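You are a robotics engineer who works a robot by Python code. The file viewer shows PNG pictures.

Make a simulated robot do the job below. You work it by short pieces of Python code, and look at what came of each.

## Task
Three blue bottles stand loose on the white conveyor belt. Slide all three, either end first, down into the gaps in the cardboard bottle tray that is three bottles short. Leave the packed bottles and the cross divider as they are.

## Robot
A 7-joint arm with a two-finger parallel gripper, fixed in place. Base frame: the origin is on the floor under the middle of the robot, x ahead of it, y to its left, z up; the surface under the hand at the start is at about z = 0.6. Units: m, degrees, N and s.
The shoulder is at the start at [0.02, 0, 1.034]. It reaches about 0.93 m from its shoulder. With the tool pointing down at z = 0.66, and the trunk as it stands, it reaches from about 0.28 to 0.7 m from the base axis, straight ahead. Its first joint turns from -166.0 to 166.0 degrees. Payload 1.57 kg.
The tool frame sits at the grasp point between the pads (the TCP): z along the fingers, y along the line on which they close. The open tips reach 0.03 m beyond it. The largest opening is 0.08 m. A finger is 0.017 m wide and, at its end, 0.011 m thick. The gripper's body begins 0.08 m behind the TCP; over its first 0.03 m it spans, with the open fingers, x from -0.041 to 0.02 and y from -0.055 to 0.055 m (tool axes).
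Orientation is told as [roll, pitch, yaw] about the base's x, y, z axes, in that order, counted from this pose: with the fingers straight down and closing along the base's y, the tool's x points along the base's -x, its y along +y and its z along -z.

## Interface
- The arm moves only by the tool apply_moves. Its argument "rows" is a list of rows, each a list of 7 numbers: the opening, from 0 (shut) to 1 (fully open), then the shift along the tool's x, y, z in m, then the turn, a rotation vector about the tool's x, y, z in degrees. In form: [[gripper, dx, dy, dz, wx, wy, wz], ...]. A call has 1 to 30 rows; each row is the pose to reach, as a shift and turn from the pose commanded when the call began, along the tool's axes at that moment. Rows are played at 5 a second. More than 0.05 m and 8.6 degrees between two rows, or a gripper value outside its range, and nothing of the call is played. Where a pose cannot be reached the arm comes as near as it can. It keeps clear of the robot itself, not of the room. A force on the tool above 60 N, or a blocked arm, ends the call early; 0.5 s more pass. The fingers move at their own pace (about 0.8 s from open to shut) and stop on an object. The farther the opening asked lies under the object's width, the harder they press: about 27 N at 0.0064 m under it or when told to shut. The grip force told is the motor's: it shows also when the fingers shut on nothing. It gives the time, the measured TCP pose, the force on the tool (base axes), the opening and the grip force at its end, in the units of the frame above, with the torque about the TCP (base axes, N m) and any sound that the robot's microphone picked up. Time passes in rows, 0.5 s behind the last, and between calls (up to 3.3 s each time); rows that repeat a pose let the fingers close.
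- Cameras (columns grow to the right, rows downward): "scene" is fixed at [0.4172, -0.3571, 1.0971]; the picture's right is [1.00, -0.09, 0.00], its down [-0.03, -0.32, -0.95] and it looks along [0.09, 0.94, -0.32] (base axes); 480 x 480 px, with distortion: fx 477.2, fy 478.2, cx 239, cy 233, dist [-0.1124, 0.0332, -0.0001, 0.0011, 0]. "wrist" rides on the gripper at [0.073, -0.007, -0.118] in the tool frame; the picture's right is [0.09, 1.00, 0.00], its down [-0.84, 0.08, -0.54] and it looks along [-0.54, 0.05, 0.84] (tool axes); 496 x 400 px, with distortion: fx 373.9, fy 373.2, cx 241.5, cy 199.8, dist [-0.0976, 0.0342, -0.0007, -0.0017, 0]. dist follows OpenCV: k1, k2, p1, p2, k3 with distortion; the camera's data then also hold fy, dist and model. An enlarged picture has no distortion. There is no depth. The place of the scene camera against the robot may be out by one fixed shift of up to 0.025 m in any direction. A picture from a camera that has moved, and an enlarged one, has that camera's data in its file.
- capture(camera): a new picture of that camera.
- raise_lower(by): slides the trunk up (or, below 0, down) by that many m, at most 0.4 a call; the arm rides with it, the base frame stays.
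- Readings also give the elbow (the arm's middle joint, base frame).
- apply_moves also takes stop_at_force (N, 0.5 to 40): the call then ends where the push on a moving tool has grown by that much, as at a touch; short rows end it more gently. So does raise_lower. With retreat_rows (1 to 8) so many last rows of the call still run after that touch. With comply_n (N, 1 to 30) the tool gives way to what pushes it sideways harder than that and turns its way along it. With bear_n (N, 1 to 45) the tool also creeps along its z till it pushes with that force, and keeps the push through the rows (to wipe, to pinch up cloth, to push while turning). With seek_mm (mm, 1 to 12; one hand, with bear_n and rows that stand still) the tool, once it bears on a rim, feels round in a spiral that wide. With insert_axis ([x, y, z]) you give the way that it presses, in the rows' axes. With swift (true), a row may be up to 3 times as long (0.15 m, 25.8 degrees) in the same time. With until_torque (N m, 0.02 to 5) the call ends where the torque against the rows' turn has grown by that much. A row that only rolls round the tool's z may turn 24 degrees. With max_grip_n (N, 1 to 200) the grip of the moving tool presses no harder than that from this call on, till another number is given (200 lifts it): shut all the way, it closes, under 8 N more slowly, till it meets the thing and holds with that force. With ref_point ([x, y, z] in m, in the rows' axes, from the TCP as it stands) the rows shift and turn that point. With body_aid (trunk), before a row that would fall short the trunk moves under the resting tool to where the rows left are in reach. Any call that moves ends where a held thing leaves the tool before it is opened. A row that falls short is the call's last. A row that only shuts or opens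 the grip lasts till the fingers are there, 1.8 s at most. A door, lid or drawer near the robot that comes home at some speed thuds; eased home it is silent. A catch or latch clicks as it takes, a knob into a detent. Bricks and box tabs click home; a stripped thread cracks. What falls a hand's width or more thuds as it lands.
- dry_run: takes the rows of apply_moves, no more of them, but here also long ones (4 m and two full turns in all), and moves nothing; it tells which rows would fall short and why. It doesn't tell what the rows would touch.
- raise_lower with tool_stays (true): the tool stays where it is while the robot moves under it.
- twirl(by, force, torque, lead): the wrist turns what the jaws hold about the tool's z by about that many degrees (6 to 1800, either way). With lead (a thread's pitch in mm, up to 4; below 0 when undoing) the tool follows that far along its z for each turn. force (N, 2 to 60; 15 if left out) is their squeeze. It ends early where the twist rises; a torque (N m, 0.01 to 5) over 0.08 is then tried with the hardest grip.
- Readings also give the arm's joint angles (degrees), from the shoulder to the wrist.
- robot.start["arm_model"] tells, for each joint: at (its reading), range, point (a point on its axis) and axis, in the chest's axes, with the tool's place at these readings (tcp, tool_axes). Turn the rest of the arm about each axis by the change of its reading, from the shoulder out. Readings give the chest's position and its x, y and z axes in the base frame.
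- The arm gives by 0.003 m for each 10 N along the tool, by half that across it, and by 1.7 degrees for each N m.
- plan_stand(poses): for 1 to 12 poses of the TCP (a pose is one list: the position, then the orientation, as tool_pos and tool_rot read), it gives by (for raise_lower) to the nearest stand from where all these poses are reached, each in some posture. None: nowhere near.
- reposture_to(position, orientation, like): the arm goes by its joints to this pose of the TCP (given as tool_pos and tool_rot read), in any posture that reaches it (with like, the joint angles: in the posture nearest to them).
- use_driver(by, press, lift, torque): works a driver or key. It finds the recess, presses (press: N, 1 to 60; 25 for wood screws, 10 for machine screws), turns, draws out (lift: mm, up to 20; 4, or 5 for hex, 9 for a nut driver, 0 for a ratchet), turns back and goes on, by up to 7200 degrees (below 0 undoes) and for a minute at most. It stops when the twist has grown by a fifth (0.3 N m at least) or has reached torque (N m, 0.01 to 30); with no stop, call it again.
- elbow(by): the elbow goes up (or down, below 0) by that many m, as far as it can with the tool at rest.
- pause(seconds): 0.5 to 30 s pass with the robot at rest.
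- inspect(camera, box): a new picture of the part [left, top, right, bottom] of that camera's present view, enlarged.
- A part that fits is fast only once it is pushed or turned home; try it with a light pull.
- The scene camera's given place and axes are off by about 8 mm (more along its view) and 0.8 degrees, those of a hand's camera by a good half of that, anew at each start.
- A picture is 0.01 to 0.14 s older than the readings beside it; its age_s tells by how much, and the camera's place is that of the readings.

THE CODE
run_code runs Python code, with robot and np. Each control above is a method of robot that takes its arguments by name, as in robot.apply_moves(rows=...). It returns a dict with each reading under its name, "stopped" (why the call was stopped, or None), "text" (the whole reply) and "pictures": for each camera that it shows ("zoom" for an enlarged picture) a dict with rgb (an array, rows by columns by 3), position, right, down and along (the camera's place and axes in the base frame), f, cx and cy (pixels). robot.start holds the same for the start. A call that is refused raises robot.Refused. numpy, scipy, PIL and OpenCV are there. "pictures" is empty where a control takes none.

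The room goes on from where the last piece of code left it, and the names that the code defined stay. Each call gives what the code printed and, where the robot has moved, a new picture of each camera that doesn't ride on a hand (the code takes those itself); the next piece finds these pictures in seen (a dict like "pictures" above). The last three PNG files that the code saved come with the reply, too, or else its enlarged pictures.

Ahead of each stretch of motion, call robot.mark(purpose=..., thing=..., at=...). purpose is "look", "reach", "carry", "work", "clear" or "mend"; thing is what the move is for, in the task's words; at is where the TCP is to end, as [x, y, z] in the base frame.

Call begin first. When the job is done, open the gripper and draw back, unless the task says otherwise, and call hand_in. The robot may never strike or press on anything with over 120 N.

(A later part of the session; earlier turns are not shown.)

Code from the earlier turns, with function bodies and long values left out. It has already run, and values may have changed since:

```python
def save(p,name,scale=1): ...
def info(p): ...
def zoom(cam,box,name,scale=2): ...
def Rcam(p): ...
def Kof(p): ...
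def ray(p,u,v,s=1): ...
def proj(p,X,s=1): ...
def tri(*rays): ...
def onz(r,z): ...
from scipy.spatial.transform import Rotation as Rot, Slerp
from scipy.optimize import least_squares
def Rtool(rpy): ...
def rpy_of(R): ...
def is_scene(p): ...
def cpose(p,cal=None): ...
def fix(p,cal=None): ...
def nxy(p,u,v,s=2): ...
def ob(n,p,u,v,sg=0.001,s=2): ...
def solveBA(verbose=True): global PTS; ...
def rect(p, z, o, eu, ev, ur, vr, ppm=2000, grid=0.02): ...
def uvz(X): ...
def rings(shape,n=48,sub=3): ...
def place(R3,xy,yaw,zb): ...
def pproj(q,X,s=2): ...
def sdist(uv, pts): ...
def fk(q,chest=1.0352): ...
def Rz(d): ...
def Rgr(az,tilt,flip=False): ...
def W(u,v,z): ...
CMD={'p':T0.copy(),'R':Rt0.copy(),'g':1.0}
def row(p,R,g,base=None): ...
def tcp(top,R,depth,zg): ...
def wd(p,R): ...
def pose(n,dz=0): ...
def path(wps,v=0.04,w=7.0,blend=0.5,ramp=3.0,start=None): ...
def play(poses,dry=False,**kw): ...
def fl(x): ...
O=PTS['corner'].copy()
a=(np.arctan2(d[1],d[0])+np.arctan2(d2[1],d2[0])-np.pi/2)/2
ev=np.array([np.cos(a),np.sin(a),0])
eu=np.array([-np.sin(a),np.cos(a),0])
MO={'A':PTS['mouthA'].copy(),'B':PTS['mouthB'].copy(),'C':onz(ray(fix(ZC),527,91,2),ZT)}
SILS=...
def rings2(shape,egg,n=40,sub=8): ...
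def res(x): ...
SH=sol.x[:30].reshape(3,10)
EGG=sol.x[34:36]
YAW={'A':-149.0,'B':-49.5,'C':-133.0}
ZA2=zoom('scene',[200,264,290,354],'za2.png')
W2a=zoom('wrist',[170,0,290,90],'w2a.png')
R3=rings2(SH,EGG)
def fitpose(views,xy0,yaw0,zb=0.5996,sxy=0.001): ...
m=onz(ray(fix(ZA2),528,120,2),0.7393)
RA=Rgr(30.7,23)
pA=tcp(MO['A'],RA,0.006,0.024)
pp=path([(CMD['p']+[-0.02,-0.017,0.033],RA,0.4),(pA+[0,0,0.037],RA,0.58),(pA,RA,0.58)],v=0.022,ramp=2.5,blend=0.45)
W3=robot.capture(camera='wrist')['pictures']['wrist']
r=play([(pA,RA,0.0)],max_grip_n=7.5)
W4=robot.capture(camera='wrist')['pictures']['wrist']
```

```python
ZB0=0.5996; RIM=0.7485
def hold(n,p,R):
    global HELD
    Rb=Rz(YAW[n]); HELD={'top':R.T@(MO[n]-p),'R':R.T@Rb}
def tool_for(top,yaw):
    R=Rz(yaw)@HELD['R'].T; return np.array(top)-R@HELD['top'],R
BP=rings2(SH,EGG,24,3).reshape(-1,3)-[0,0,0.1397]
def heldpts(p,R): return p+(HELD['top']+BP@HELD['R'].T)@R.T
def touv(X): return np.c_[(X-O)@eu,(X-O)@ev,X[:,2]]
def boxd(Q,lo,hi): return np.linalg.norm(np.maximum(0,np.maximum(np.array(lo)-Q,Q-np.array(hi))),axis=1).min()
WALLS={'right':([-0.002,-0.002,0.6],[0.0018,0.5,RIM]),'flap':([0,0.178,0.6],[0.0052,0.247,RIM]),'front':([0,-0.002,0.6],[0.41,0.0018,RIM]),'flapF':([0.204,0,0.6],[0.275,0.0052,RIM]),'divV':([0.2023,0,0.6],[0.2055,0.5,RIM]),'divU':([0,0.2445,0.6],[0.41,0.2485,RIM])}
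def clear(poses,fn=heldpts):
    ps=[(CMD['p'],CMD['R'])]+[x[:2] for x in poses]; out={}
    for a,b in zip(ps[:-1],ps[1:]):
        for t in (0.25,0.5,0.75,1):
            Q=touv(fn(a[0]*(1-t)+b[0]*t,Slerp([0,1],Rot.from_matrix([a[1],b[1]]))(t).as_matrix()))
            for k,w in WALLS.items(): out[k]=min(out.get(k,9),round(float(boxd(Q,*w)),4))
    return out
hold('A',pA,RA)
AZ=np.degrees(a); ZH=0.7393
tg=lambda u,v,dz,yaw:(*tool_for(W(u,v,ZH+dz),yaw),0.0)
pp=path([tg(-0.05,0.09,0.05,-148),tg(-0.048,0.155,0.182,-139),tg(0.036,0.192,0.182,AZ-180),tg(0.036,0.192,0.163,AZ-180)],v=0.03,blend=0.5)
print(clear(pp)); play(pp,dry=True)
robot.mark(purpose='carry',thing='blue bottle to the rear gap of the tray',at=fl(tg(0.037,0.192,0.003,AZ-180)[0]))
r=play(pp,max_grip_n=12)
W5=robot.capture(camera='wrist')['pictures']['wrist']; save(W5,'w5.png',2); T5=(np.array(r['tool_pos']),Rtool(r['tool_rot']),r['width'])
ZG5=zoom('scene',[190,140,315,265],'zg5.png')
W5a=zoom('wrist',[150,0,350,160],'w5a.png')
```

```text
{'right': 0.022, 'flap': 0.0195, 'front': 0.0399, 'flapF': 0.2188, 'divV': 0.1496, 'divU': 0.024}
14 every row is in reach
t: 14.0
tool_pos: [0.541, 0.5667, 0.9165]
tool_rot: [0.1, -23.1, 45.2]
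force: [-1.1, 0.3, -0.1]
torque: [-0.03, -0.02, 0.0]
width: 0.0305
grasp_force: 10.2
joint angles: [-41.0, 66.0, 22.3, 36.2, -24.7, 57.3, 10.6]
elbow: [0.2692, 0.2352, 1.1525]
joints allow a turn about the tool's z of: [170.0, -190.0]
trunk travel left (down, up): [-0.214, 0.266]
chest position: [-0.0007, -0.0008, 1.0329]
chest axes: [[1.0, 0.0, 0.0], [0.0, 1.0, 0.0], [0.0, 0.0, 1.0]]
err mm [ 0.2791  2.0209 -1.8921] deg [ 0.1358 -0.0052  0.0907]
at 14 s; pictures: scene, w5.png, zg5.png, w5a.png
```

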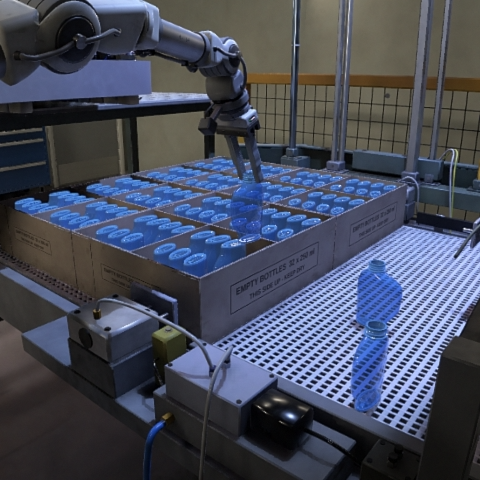

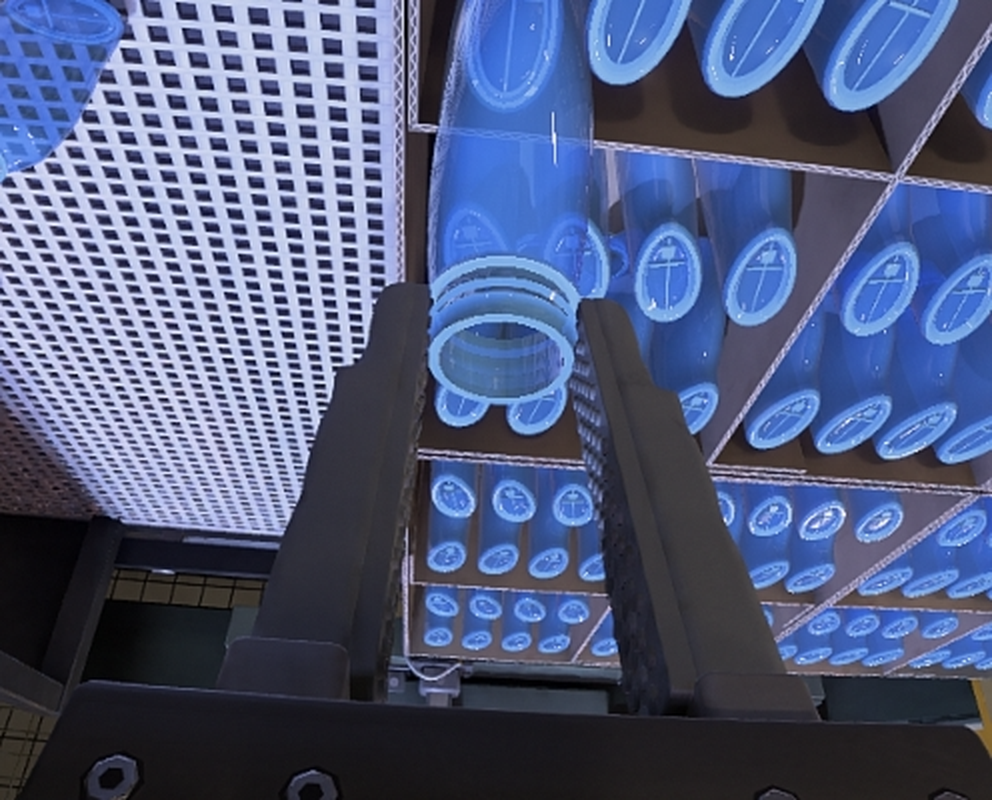

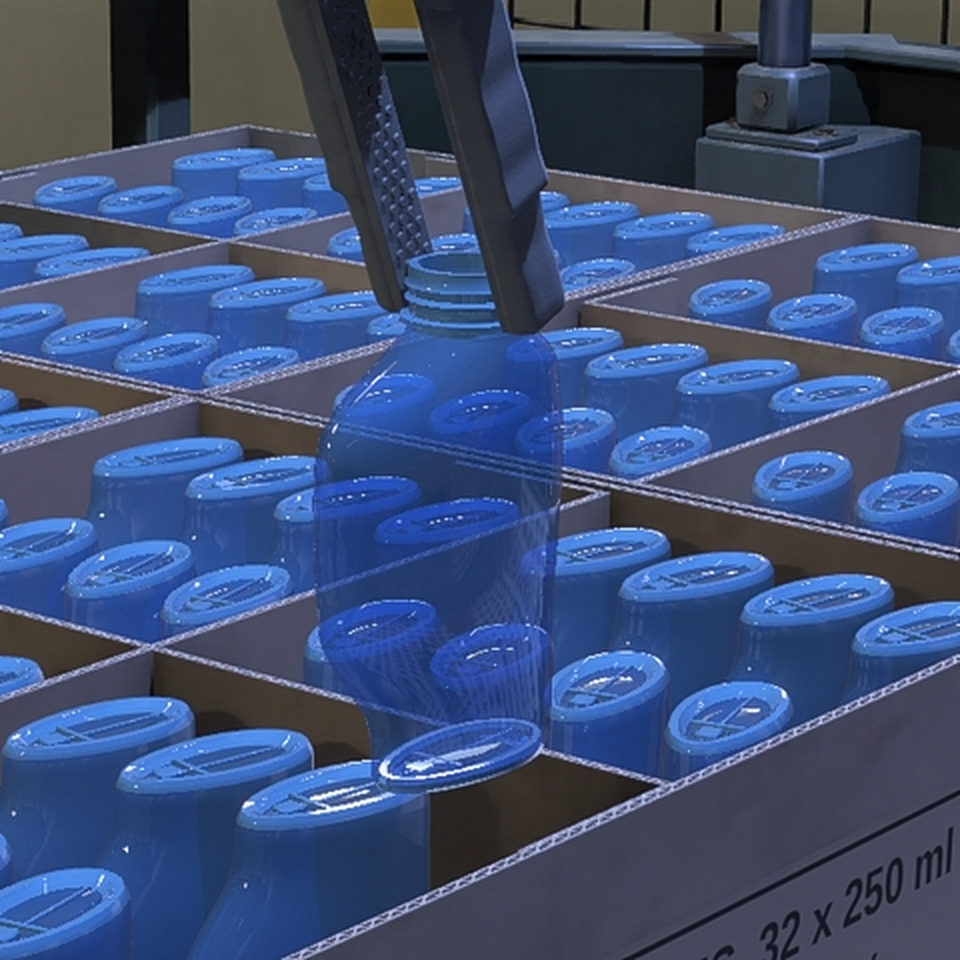

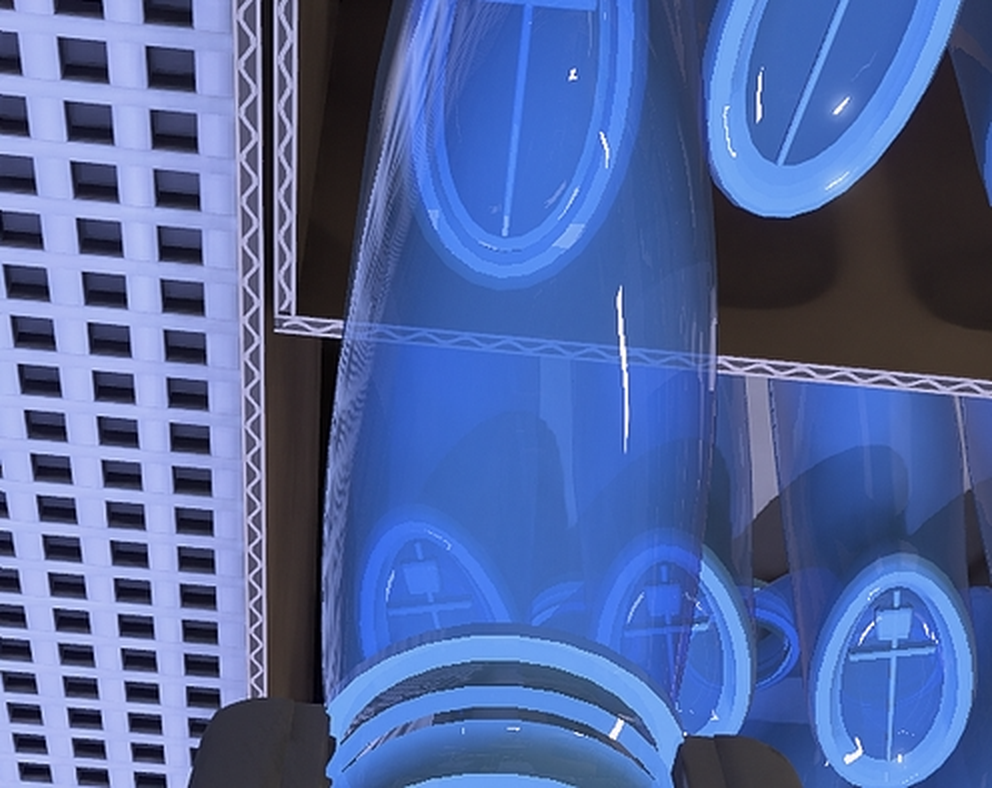

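```python
q=fix(W5a)
for n,pt,z in [('flap in',(297,20),0.7475),('flap in',(297,310),0.7475),('wall in',(261,20),RIM),('div',(330,320),RIM),('div',(730,358),RIM),('nb',(705,90),0.740),('nb axis',(780,163),0.740),('nb axis',(842,0),0.740),('held axis',(506,233),0.765),('held axis',(528,8),0.765),('held end',(503,288),0.763)]:
    print(n,uvz(onz(ray(q,*pt,2),z)))
print('cross',uvz(onz(ray(fix(W5),895,179,2),RIM)))
print('held top',uvz(T5[0]+T5[1]@HELD['top']), 'finger centre',uvz(T5[0]+T5[1]@np.array([0,0,0.025])))
print('scene base',uvz(onz(ray(fix(ZG5),460,753,2),0.7635)))
```

```text
flap in [0.0065 0.1979 0.7475]
flap in [0.0067 0.2442 0.7475]
wall in [0.0016 0.1979 0.7485]
div [0.0121 0.2448 0.7485]
div [0.0772 0.2451 0.7485]
nb [0.0658 0.2062 0.74  ]
nb axis [0.0792 0.2163 0.74  ]
nb axis [0.0823 0.1916 0.74  ]
held axis [0.0379 0.216  0.765 ]
held axis [0.0375 0.1843 0.765 ]
held end [0.0385 0.2262 0.763 ]
cross [0.2008 0.2472 0.7485]
held top [0.0373 0.1937 0.9004] finger centre [0.0373 0.1941 0.8935]
scene base [0.0379 0.1945 0.7635]
at 14 s; pictures: none, as the robot has not moved
```

```python
r=play(path([tg(0.0375,0.191,0.028,AZ-180)],v=0.018,ramp=2.5))
act=uvz(np.array(r['tool_pos'])+Rtool(r['tool_rot'])@HELD['top']); print('top',act)
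if r['stopped'] is None and abs(act[0]-0.0385)<0.003:
    uc=0.0375+np.clip(0.0385-act[0],-0.0015,0.0015)
    r=play(path([tg(uc,0.191,0.0015,AZ-180)],v=0.005,ramp=1.5),stop_at_force=3)
    print('top',uvz(np.array(r['tool_pos'])+Rtool(r['tool_rot'])@HELD['top']))
W6=robot.capture(camera='wrist')['pictures']['wrist']; save(W6,'w6.png',2)
ZG6=zoom('scene',[195,195,295,295],'zg6.png')
```

```text
t: 16.5
tool_pos: [0.5399, 0.5657, 0.7835]
tool_rot: [0.1, -23.1, 45.2]
force: [0.2, 0.3, -0.1]
torque: [-0.01, 0.02, 0.01]
width: 0.0305
grasp_force: 10.5
joint angles: [-41.4, 75.3, 19.3, 40.0, -25.7, 44.2, 12.8]
elbow: [0.2796, 0.2445, 1.0934]
joints allow a turn about the tool's z of: [180.0, -190.0]
trunk travel left (down, up): [-0.214, 0.266]
chest position: [-0.0006, -0.0007, 1.0329]
chest axes: [[1.0, 0.0, -0.0001], [0.0, 1.0, -0.0001], [0.0001, 0.0001, 1.0]]
err mm [0.9478 0.6719 0.1079] deg [ 0.1358 -0.0052  0.0907]
top [0.0373 0.1922 0.7674]
t: 18.5
tool_pos: [0.5386, 0.5663, 0.7588]
tool_rot: [0.1, -23.2, 45.2]
force: [0.4, 0.2, 0.0]
torque: [-0.03, -0.02, 0.01]
width: 0.0305
grasp_force: 10.5
joint angles: [-41.8, 77.6, 18.8, 39.3, -25.9, 42.5, 13.0]
elbow: [0.2791, 0.248, 1.08]
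joints allow a turn about the tool's z of: [180.0, -190.0]
trunk travel left (down, up): [-0.213, 0.267]
chest position: [-0.0007, -0.0008, 1.0329]
chest axes: [[1.0, 0.0, 0.0], [0.0, 1.0, 0.0], [0.0, 0.0, 1.0]]
stopped in row 7: the force on the tool changed by as much as was asked; the commanded pose now lies on the row's line, as far along as the tool got
STOPPED stopped in row 7: the force on the tool changed by as much as was asked; the commanded pose now lies on the row's line, as far along as the tool got
err mm [0.4682 0.4557 1.9079] deg [ 0.2067 -0.0758  0.0908]
top [0.0387 0.1917 0.7427]
at 18 s; pictures: scene, w6.png, zg6.png
```

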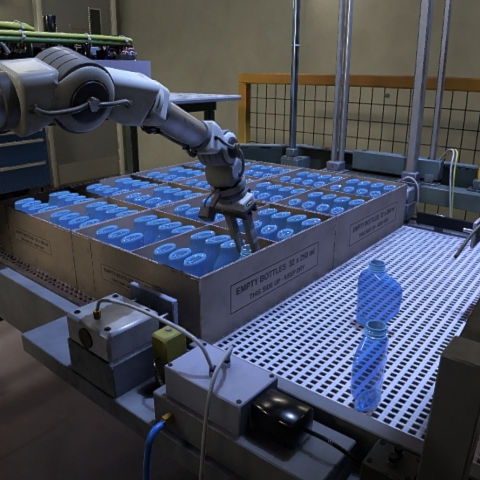

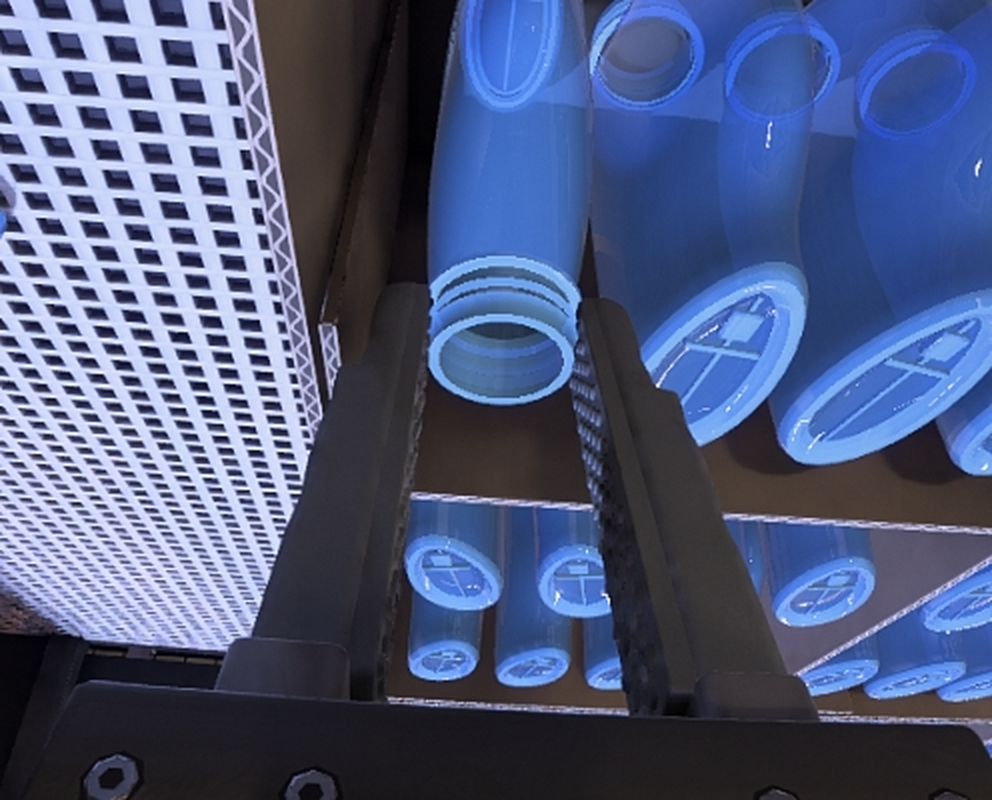

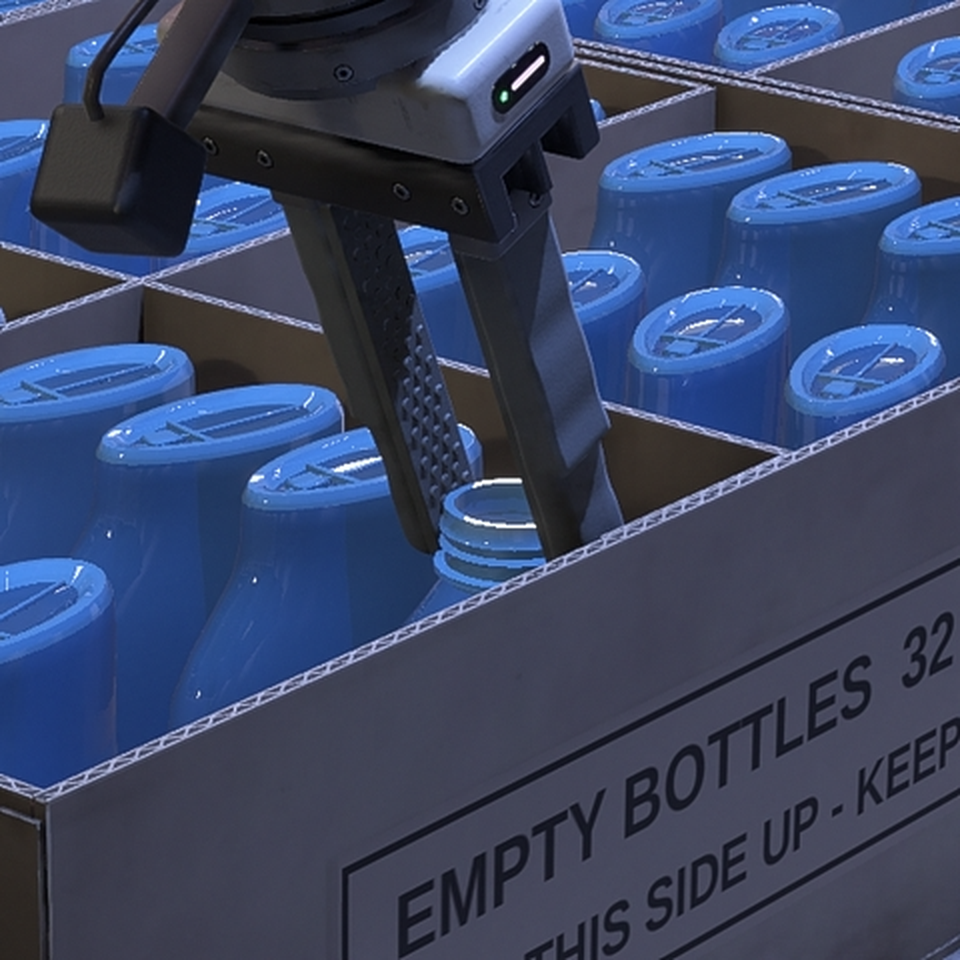

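```python
p_,R_,_=tg(uc,0.191,0.0033,AZ-180); CMD.update(p=p_,R=R_,g=0.0)
g=0.0345/0.08; p1=p_-0.0017*eu
robot.mark(purpose='clear',thing='blue bottle in the rear gap',at=fl(p1+[0,0,0.05]))
pp=[(p1,R_,g),(p1,R_,g)]+path([(p1+[0,0,0.05],R_,g)],v=0.018,ramp=2,start={'p':p1,'R':R_,'g':g})
r=play(pp)
W7=robot.capture(camera='wrist')['pictures']['wrist']; save(W7,'w7.png',2)
ZG7=zoom('scene',[135,195,295,355],'zg7.png')
ZC2=zoom('scene',[320,316,420,416],'zc2.png')
```

```text
t: 20.3
tool_pos: [0.5397, 0.5645, 0.8091]
tool_rot: [0.1, -23.1, 45.2]
force: [-0.4, 0.5, -0.3]
torque: [0.02, -0.01, -0.01]
width: 0.0341
grasp_force: 0.0
joint angles: [-41.1, 72.5, 19.3, 41.1, -24.9, 45.8, 12.4]
elbow: [0.2788, 0.2417, 1.1108]
joints allow a turn about the tool's z of: [180.0, -190.0]
trunk travel left (down, up): [-0.213, 0.267]
chest position: [-0.0007, -0.0008, 1.0329]
chest axes: [[1.0, 0.0, 0.0], [0.0, 1.0, 0.0], [0.0, 0.0, 1.0]]
err mm [ 0.363  -0.1453  0.4079] deg [ 0.1358 -0.0052  0.0907]
at 20 s; pictures: scene, w7.png, zg7.png, zc2.png
```

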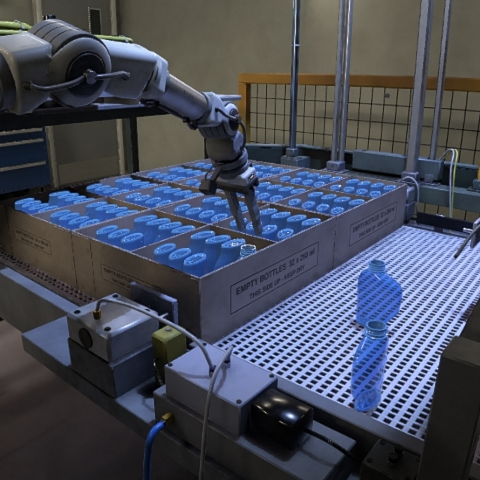

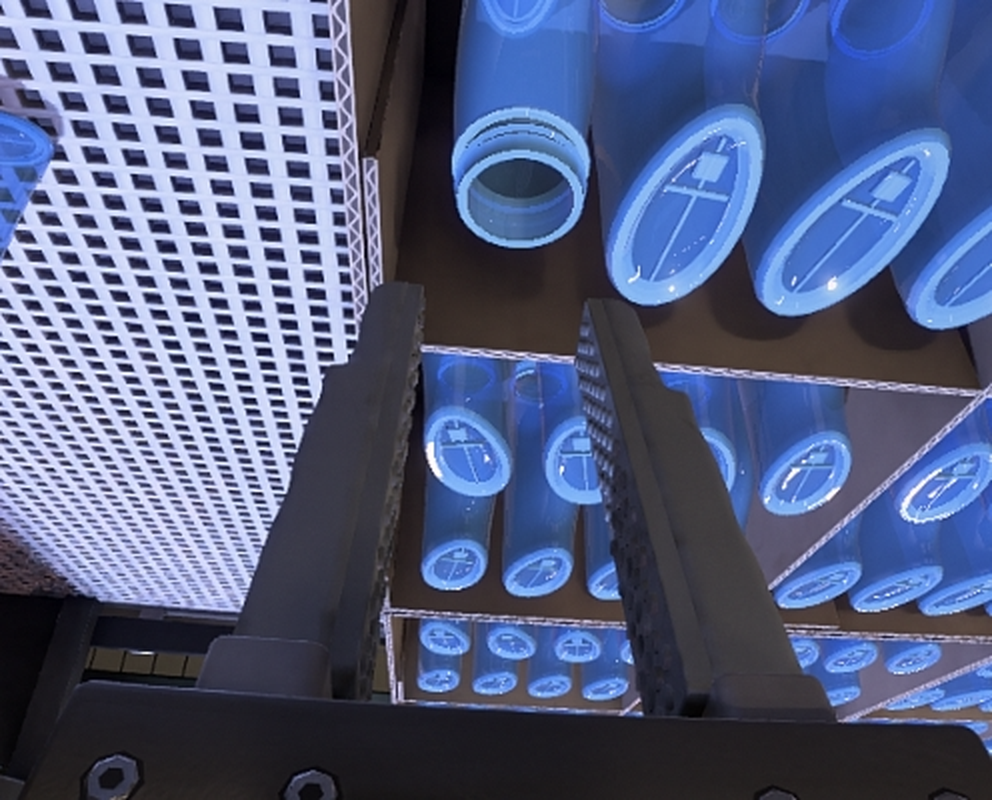

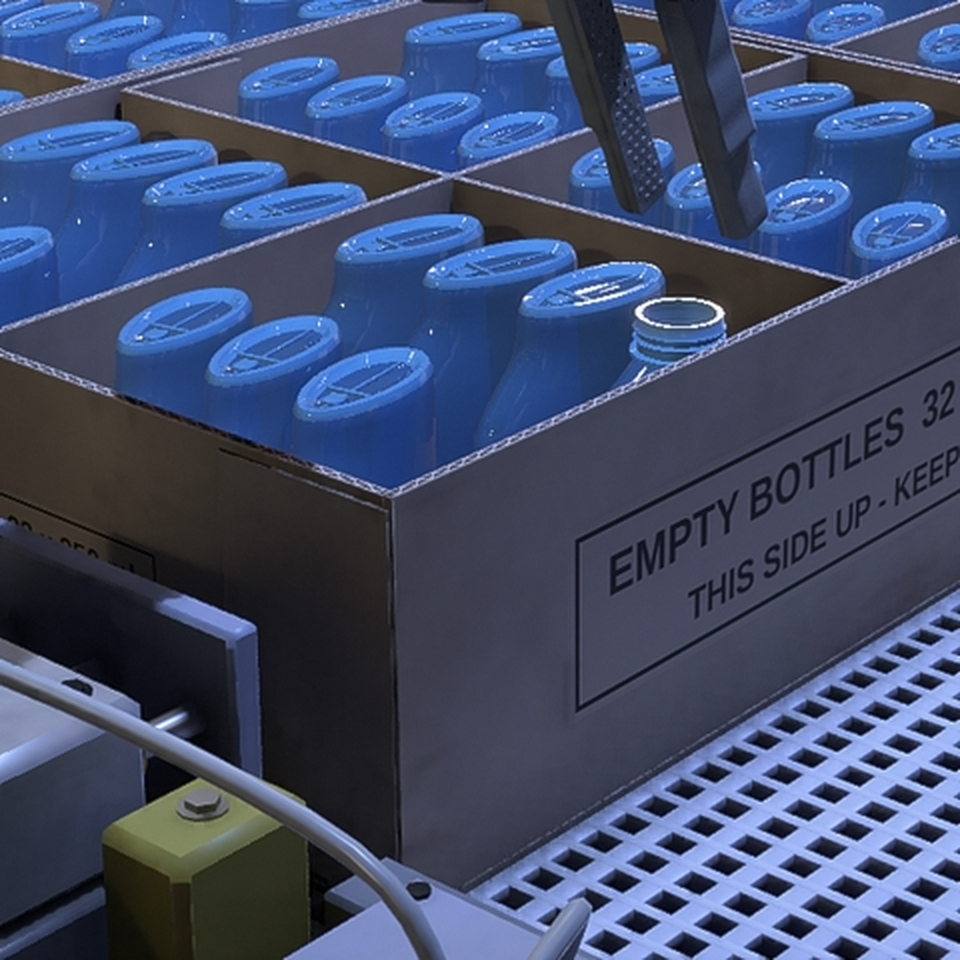

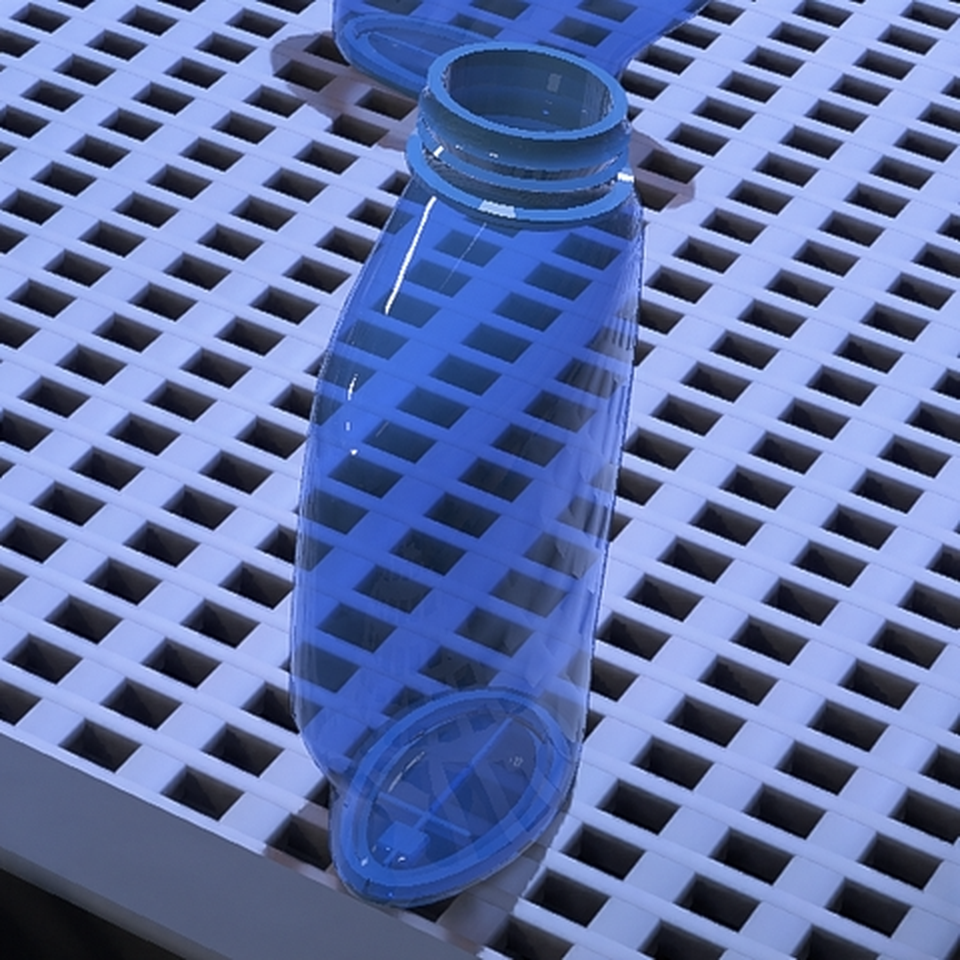

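```python
RC=Rgr(-25,17); pC=tcp(MO['C'],RC,0.005,0.0245); print(wd(pC,RC))
pre=pC+[0,0,0.045]
pp=path([(pre+[-0.012,0.025,0.035],RC,0.62),(pre,RC,0.62)],blend=0.8)
play(pp,dry=True)
robot.mark(purpose='reach',thing='loose blue bottle at the front of the belt',at=fl(pC))
r=play(pp)
W8=robot.capture(camera='wrist')['pictures']['wrist']; save(W8,'w8.png',2); T8=(np.array(r['tool_pos']),Rtool(r['tool_rot']),r['width'])
W8a=zoom('wrist',[130,0,350,175],'w8a.png')
ZG8=zoom('scene',[300,265,450,415],'zg8.png')
print(proj(fix(W8a),MO['C'],2),proj(fix(ZG8),MO['C'],2))
```

```text
(0.6672, 0.973)
15 every row is in reach
t: 23.7
tool_pos: [0.6934, 0.2347, 0.8019]
tool_rot: [0.0, -16.7, -24.8]
force: [0.5, 0.0, 0.0]
torque: [-0.01, -0.04, 0.02]
width: 0.0498
grasp_force: 0.0
joint angles: [-23.8, 68.0, -1.7, 48.0, -13.6, 53.4, 55.1]
elbow: [0.3416, 0.1367, 1.1377]
joints allow a turn about the tool's z of: [130.0, -240.0]
trunk travel left (down, up): [-0.213, 0.267]
chest position: [-0.0006, -0.0008, 1.0329]
chest axes: [[1.0, 0.0, -0.0001], [0.0, 1.0, 0.0], [0.0001, 0.0, 1.0]]
err mm [ 0.4279 -0.1381 -0.5295] deg [0.1263 0.2721 0.2   ]
[[558.873  524.4665]] [[475.8666 377.123 ]]
at 24 s; pictures: scene, w8.png, w8a.png, zg8.png
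```

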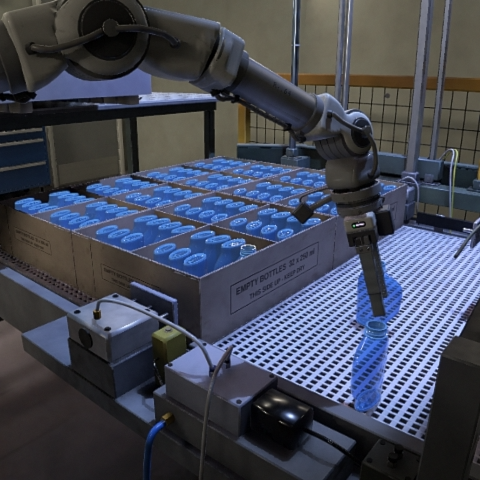

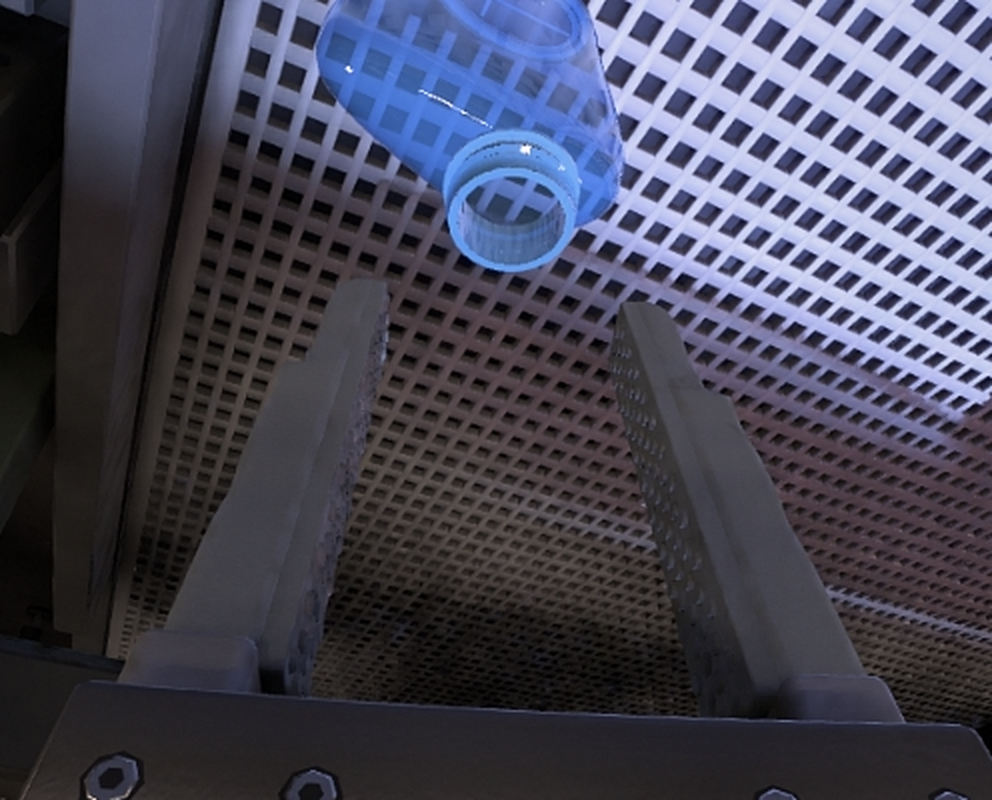

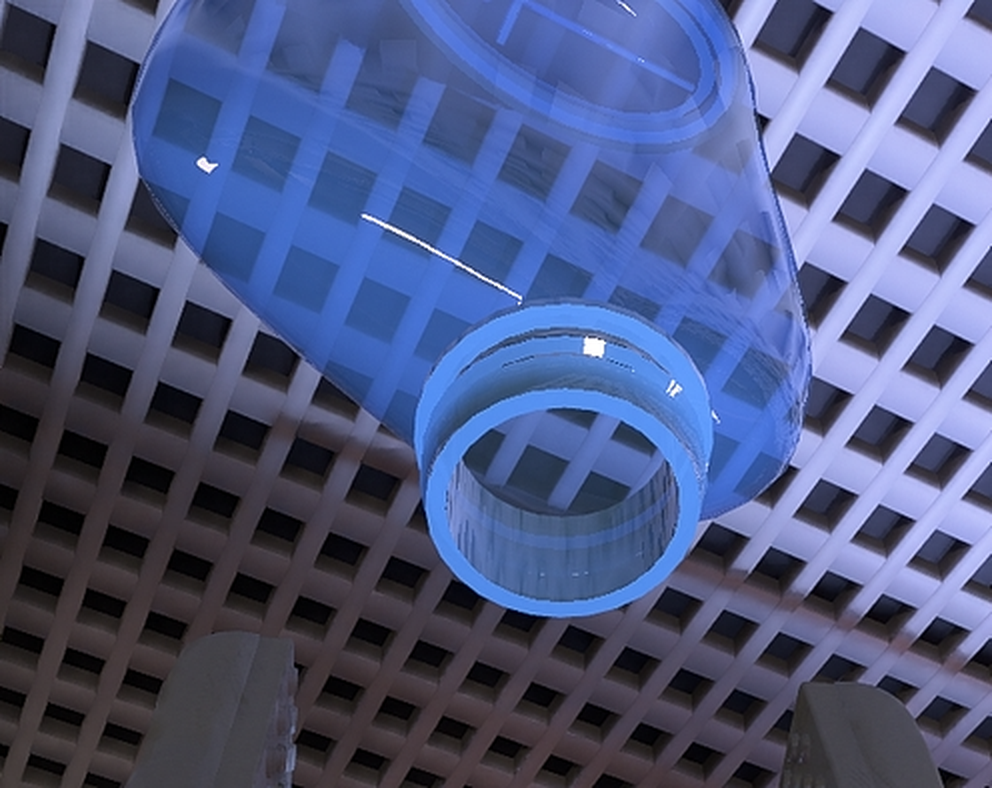

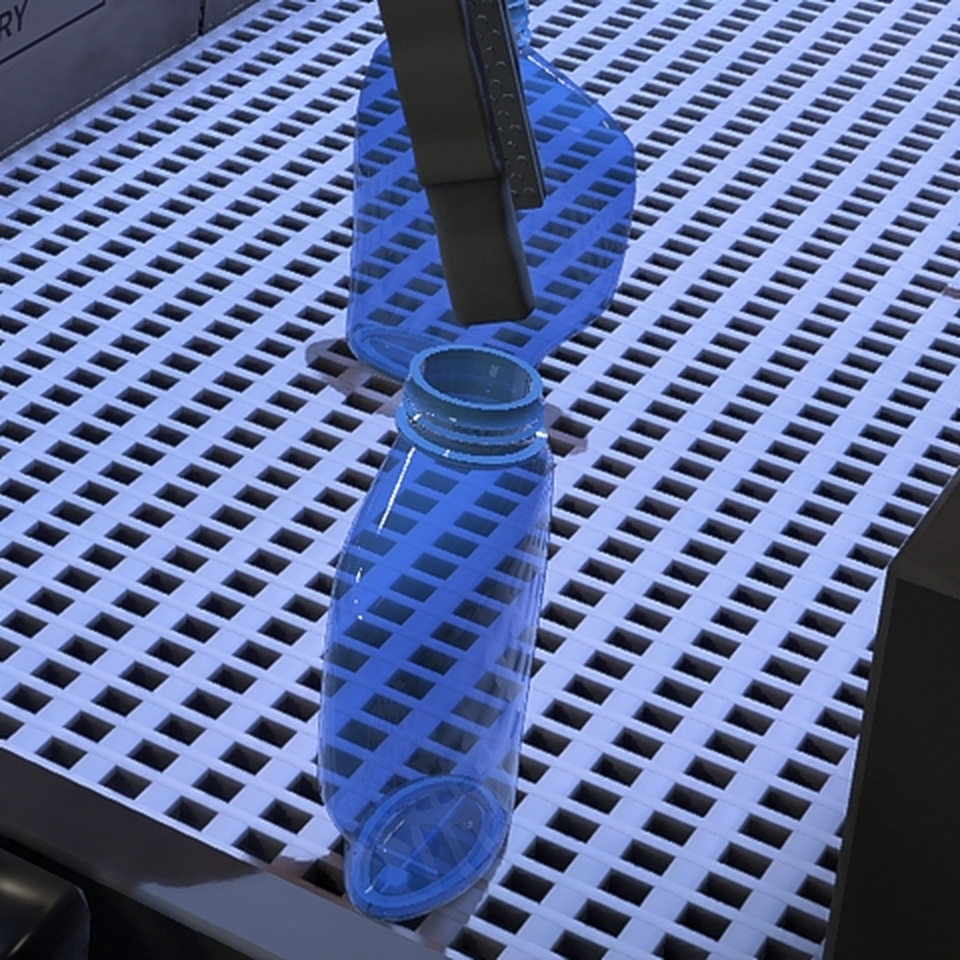

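```python
def circ(p,pts,z):
    X=np.array([onz(ray(fix(p),*t,2),z)[:2] for t in pts])
    s=least_squares(lambda x:np.linalg.norm(X-x[:2],axis=1)-x[2],np.r_[X.mean(0),0.0155]); return np.r_[s.x[:2],z],s.x[2]
c,rr=circ(W8a,[(424,500),(700,505),(565,389),(565,617),(462,424),(660,582)],ZH); print(c,rr,MO['C'])
d=onz(ray(fix(W8a),520,3,2),0.604)-onz(ray(fix(W8a),695,88,2),0.604); print(np.degrees(np.arctan2(d[1],d[0])))
ft=fitpose([(W8a,[(160,30),(134,95),(138,165),(175,230),(260,320),(340,390),(400,442),(740,505),(785,465),(810,400),(808,330),(780,210),(752,80)])]+[(p,pts) for n,p,pts in SILS if n=='C'],c,-133); print(ft)
MO['C']=0.6*c+0.4*MO['C']; MO['C'][2]=ZH; YAW['C']=float(ft[1])
pC=tcp(MO['C'],RC,0.005,0.0245)
def blue(p):
    a=np.asarray(p['rgb']).astype(float); return (a[...,2]>1.7*a[...,0]+10)
box=[345,360,395,415]; m0=blue(robot.inspect(camera='scene',box=box)['pictures']['zoom'])
robot.mark(purpose='reach',thing='loose blue bottle at the front of the belt',at=fl(pC))
r=play(path([(pC,RC,0.58)],v=0.018,ramp=2))
m1=blue(robot.inspect(camera='scene',box=box)['pictures']['zoom']); iou=(m0&m1).sum()/(m0|m1).sum(); print('iou',iou)
if r['stopped'] is None and iou>0.7:
    r=play([(pC,RC,0.0)],max_grip_n=7.5)
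W9=robot.capture(camera='wrist')['pictures']['wrist']; save(W9,'w9.png',2); T9=(np.array(r['tool_pos']),Rtool(r['tool_rot']),r['width'])
W9a=zoom('wrist',[110,0,370,210],'w9a.png')
ZG9=zoom('scene',[300,265,450,415],'zg9.png')
```

```text
[0.6975 0.2328 0.7393] 0.015475199507999374 [0.6995 0.2318 0.739 ]
-133.71987545792683
(array([0.6994, 0.2326]), np.float64(-135.07544379300097), np.float64(30.91709098979228))
t: 25.0
tool_pos: [0.6921, 0.2359, 0.7577]
tool_rot: [-0.1, -16.9, -24.8]
force: [0.1, 0.7, 0.1]
torque: [-0.01, 0.01, 0.01]
width: 0.0467
grasp_force: 0.0
joint angles: [-24.0, 72.6, -2.3, 46.6, -13.6, 50.4, 56.2]
elbow: [0.3459, 0.1433, 1.111]
joints allow a turn about the tool's z of: [130.0, -240.0]
trunk travel left (down, up): [-0.213, 0.267]
chest position: [-0.0006, -0.0008, 1.0329]
chest axes: [[1.0, 0.0, -0.0001], [0.0, 1.0, 0.0], [0.0001, 0.0, 1.0]]
err mm [ 0.3208  0.4935 -0.0295] deg [-0.0447  0.131   0.1708]
iou 0.9884996461429583
t: 26.3
tool_pos: [0.6922, 0.236, 0.7579]
tool_rot: [-0.1, -16.9, -24.8]
force: [0.8, 0.2, 0.7]
mean force: [0.01, -0.07, 0.19]
torque: [-0.02, 0.01, 0.01]
width: 0.0315
grasp_force: 5.9
joint angles: [-24.0, 72.5, -2.3, 46.6, -13.6, 50.4, 56.2]
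elbow: [0.3459, 0.1433, 1.111]
joints allow a turn about the tool's z of: [130.0, -240.0]
trunk travel left (down, up): [-0.213, 0.267]
chest position: [-0.0007, -0.0008, 1.0329]
chest axes: [[1.0, 0.0, 0.0], [0.0, 1.0, 0.0], [0.0, 0.0, 1.0]]
err mm [0.4208 0.5935 0.1705] deg [-0.0447  0.131   0.1708]
at 26 s; pictures: scene, w9.png, w9a.png, zg9.png
```

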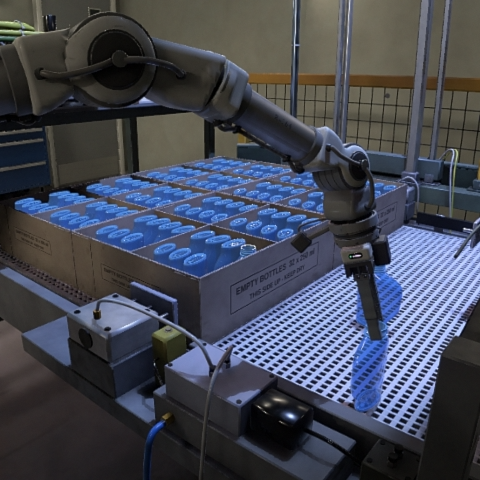

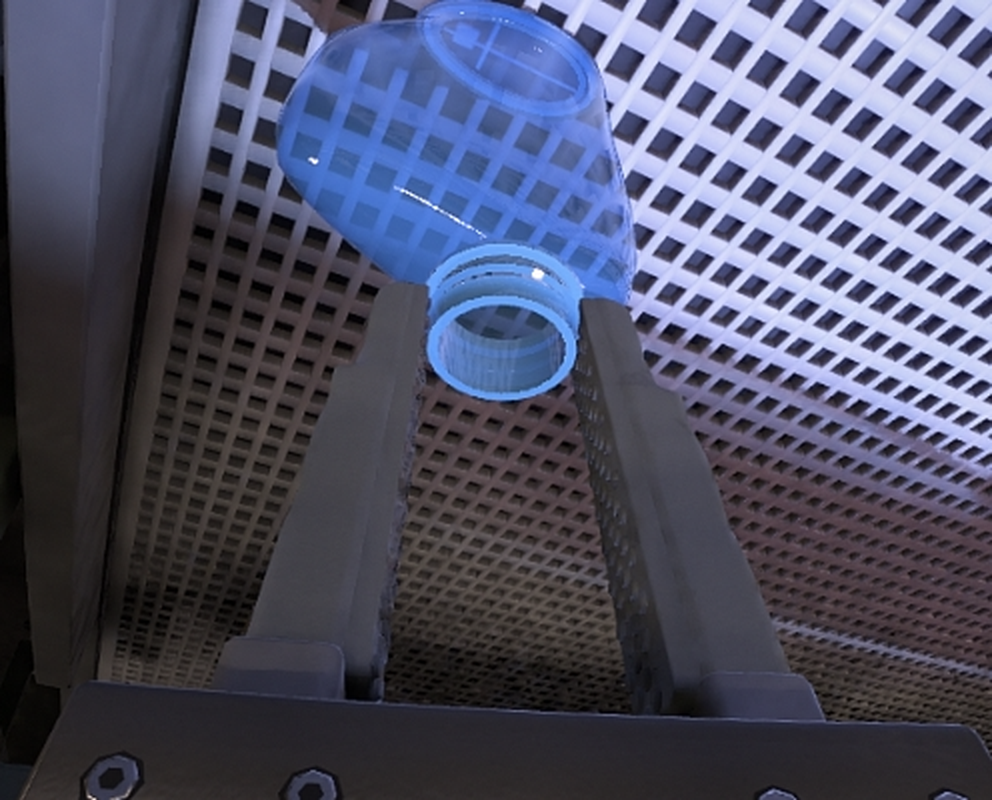

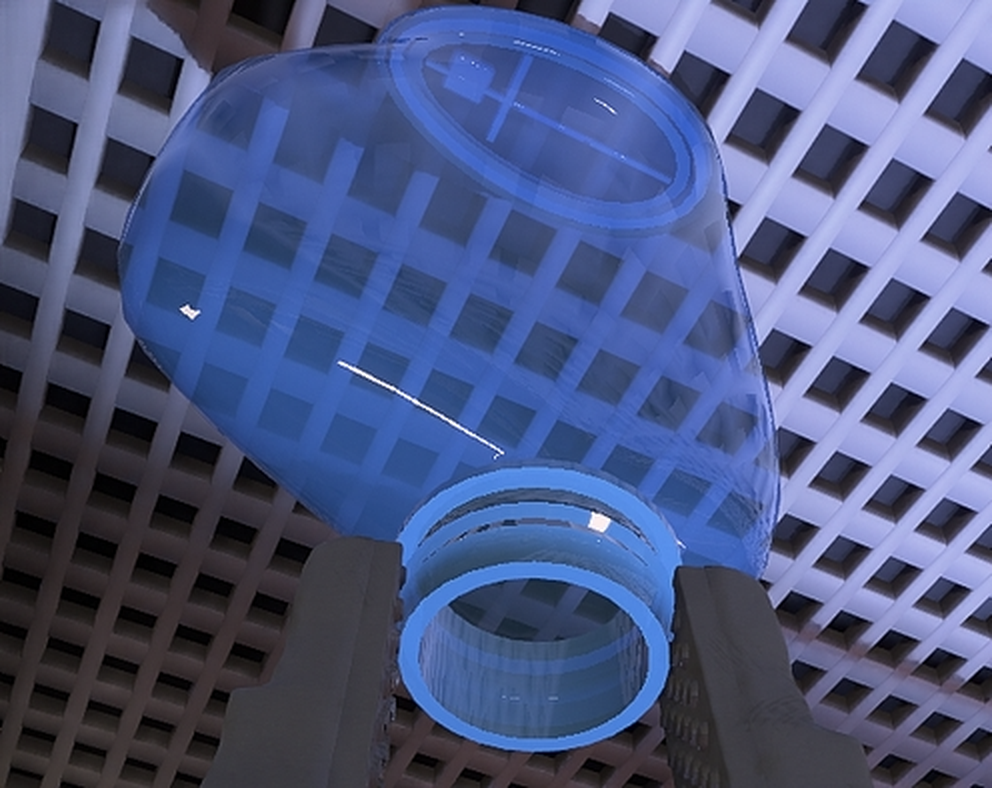

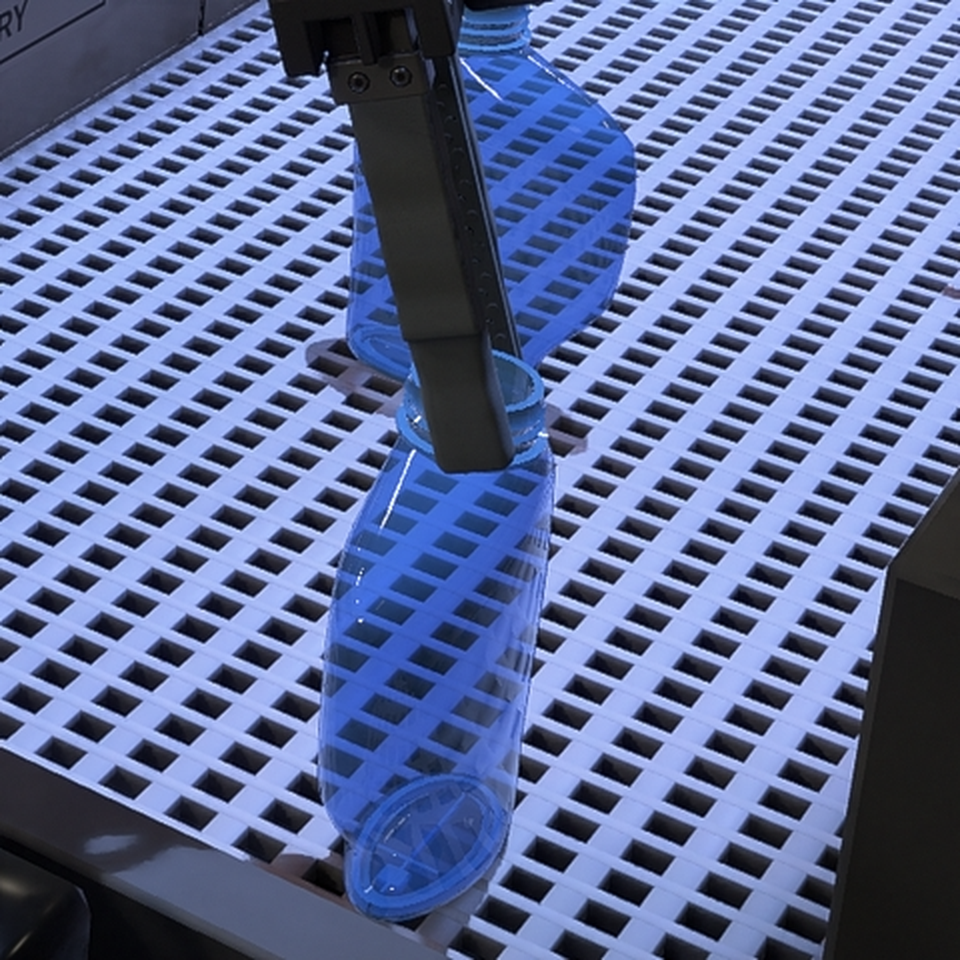

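```python
c,rr=circ(W9a,[(399,655),(670,658),(535,562),(538,751),(440,587),(630,724)],ZH); print(c,rr,MO['C'])
d=onz(ray(fix(W9a),509,102,2),0.604)-onz(ray(fix(W9a),672,180,2),0.604); print(np.degrees(np.arctan2(d[1],d[0])), onz(ray(fix(W9a),551,128,2),0.6025))
YAW['C']=-134.3
hold('C',T9[0],T9[1])
u0,v0,_=uvz(MO['C'])
pp=path([tg(u0+0.003,v0+0.003,0.06,-134.3),tg(-0.15,0.072,0.182,-133),tg(0.032,0.076,0.182,AZ-178),tg(0.032,0.076,0.162,AZ-178)],v=0.036,blend=0.55)
print(clear(pp)); play(pp,dry=True)
robot.mark(purpose='carry',thing='blue bottle to the corner gap of the tray',at=fl(tg(0.032,0.076,0.003,AZ-178)[0]))
r=play(pp,max_grip_n=12)
W10=robot.capture(camera='wrist')['pictures']['wrist']; save(W10,'w10.png',2); T10=(np.array(r['tool_pos']),Rtool(r['tool_rot']),r['width'])
W10a=zoom('wrist',[110,0,370,210],'w10a.png')
ZG10=zoom('scene',[140,160,275,295],'zg10.png')
```

```text
[0.6972 0.2312 0.7393] 0.015440254305076093 [0.6983 0.2324 0.7393]
-134.8201844500629 [0.6992 0.2317 0.6025]
{'right': 0.0184, 'flap': 0.0747, 'front': 0.0429, 'flapF': 0.1679, 'divV': 0.1533, 'divU': 0.136}
16 every row is in reach
t: 30.0
tool_pos: [0.4632, 0.4923, 0.9207]
tool_rot: [-0.1, -16.7, -23.3]
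force: [-0.5, 0.2, 0.4]
torque: [-0.02, 0.01, -0.04]
width: 0.0311
grasp_force: 10.3
joint angles: [-54.1, 54.1, -1.4, 55.3, -16.4, 67.5, 82.5]
elbow: [0.2055, 0.252, 1.2158]
joints allow a turn about the tool's z of: [110.0, -270.0]
trunk travel left (down, up): [-0.213, 0.267]
chest position: [-0.0007, -0.0008, 1.0332]
chest axes: [[1.0, 0.0, 0.0], [0.0, 1.0, 0.0], [0.0, 0.0, 1.0]]
err mm [1.002  2.5643 0.8   ] deg [0.0792 0.1837 0.0516]
at 30 s; pictures: scene, w10.png, w10a.png, zg10.png
```

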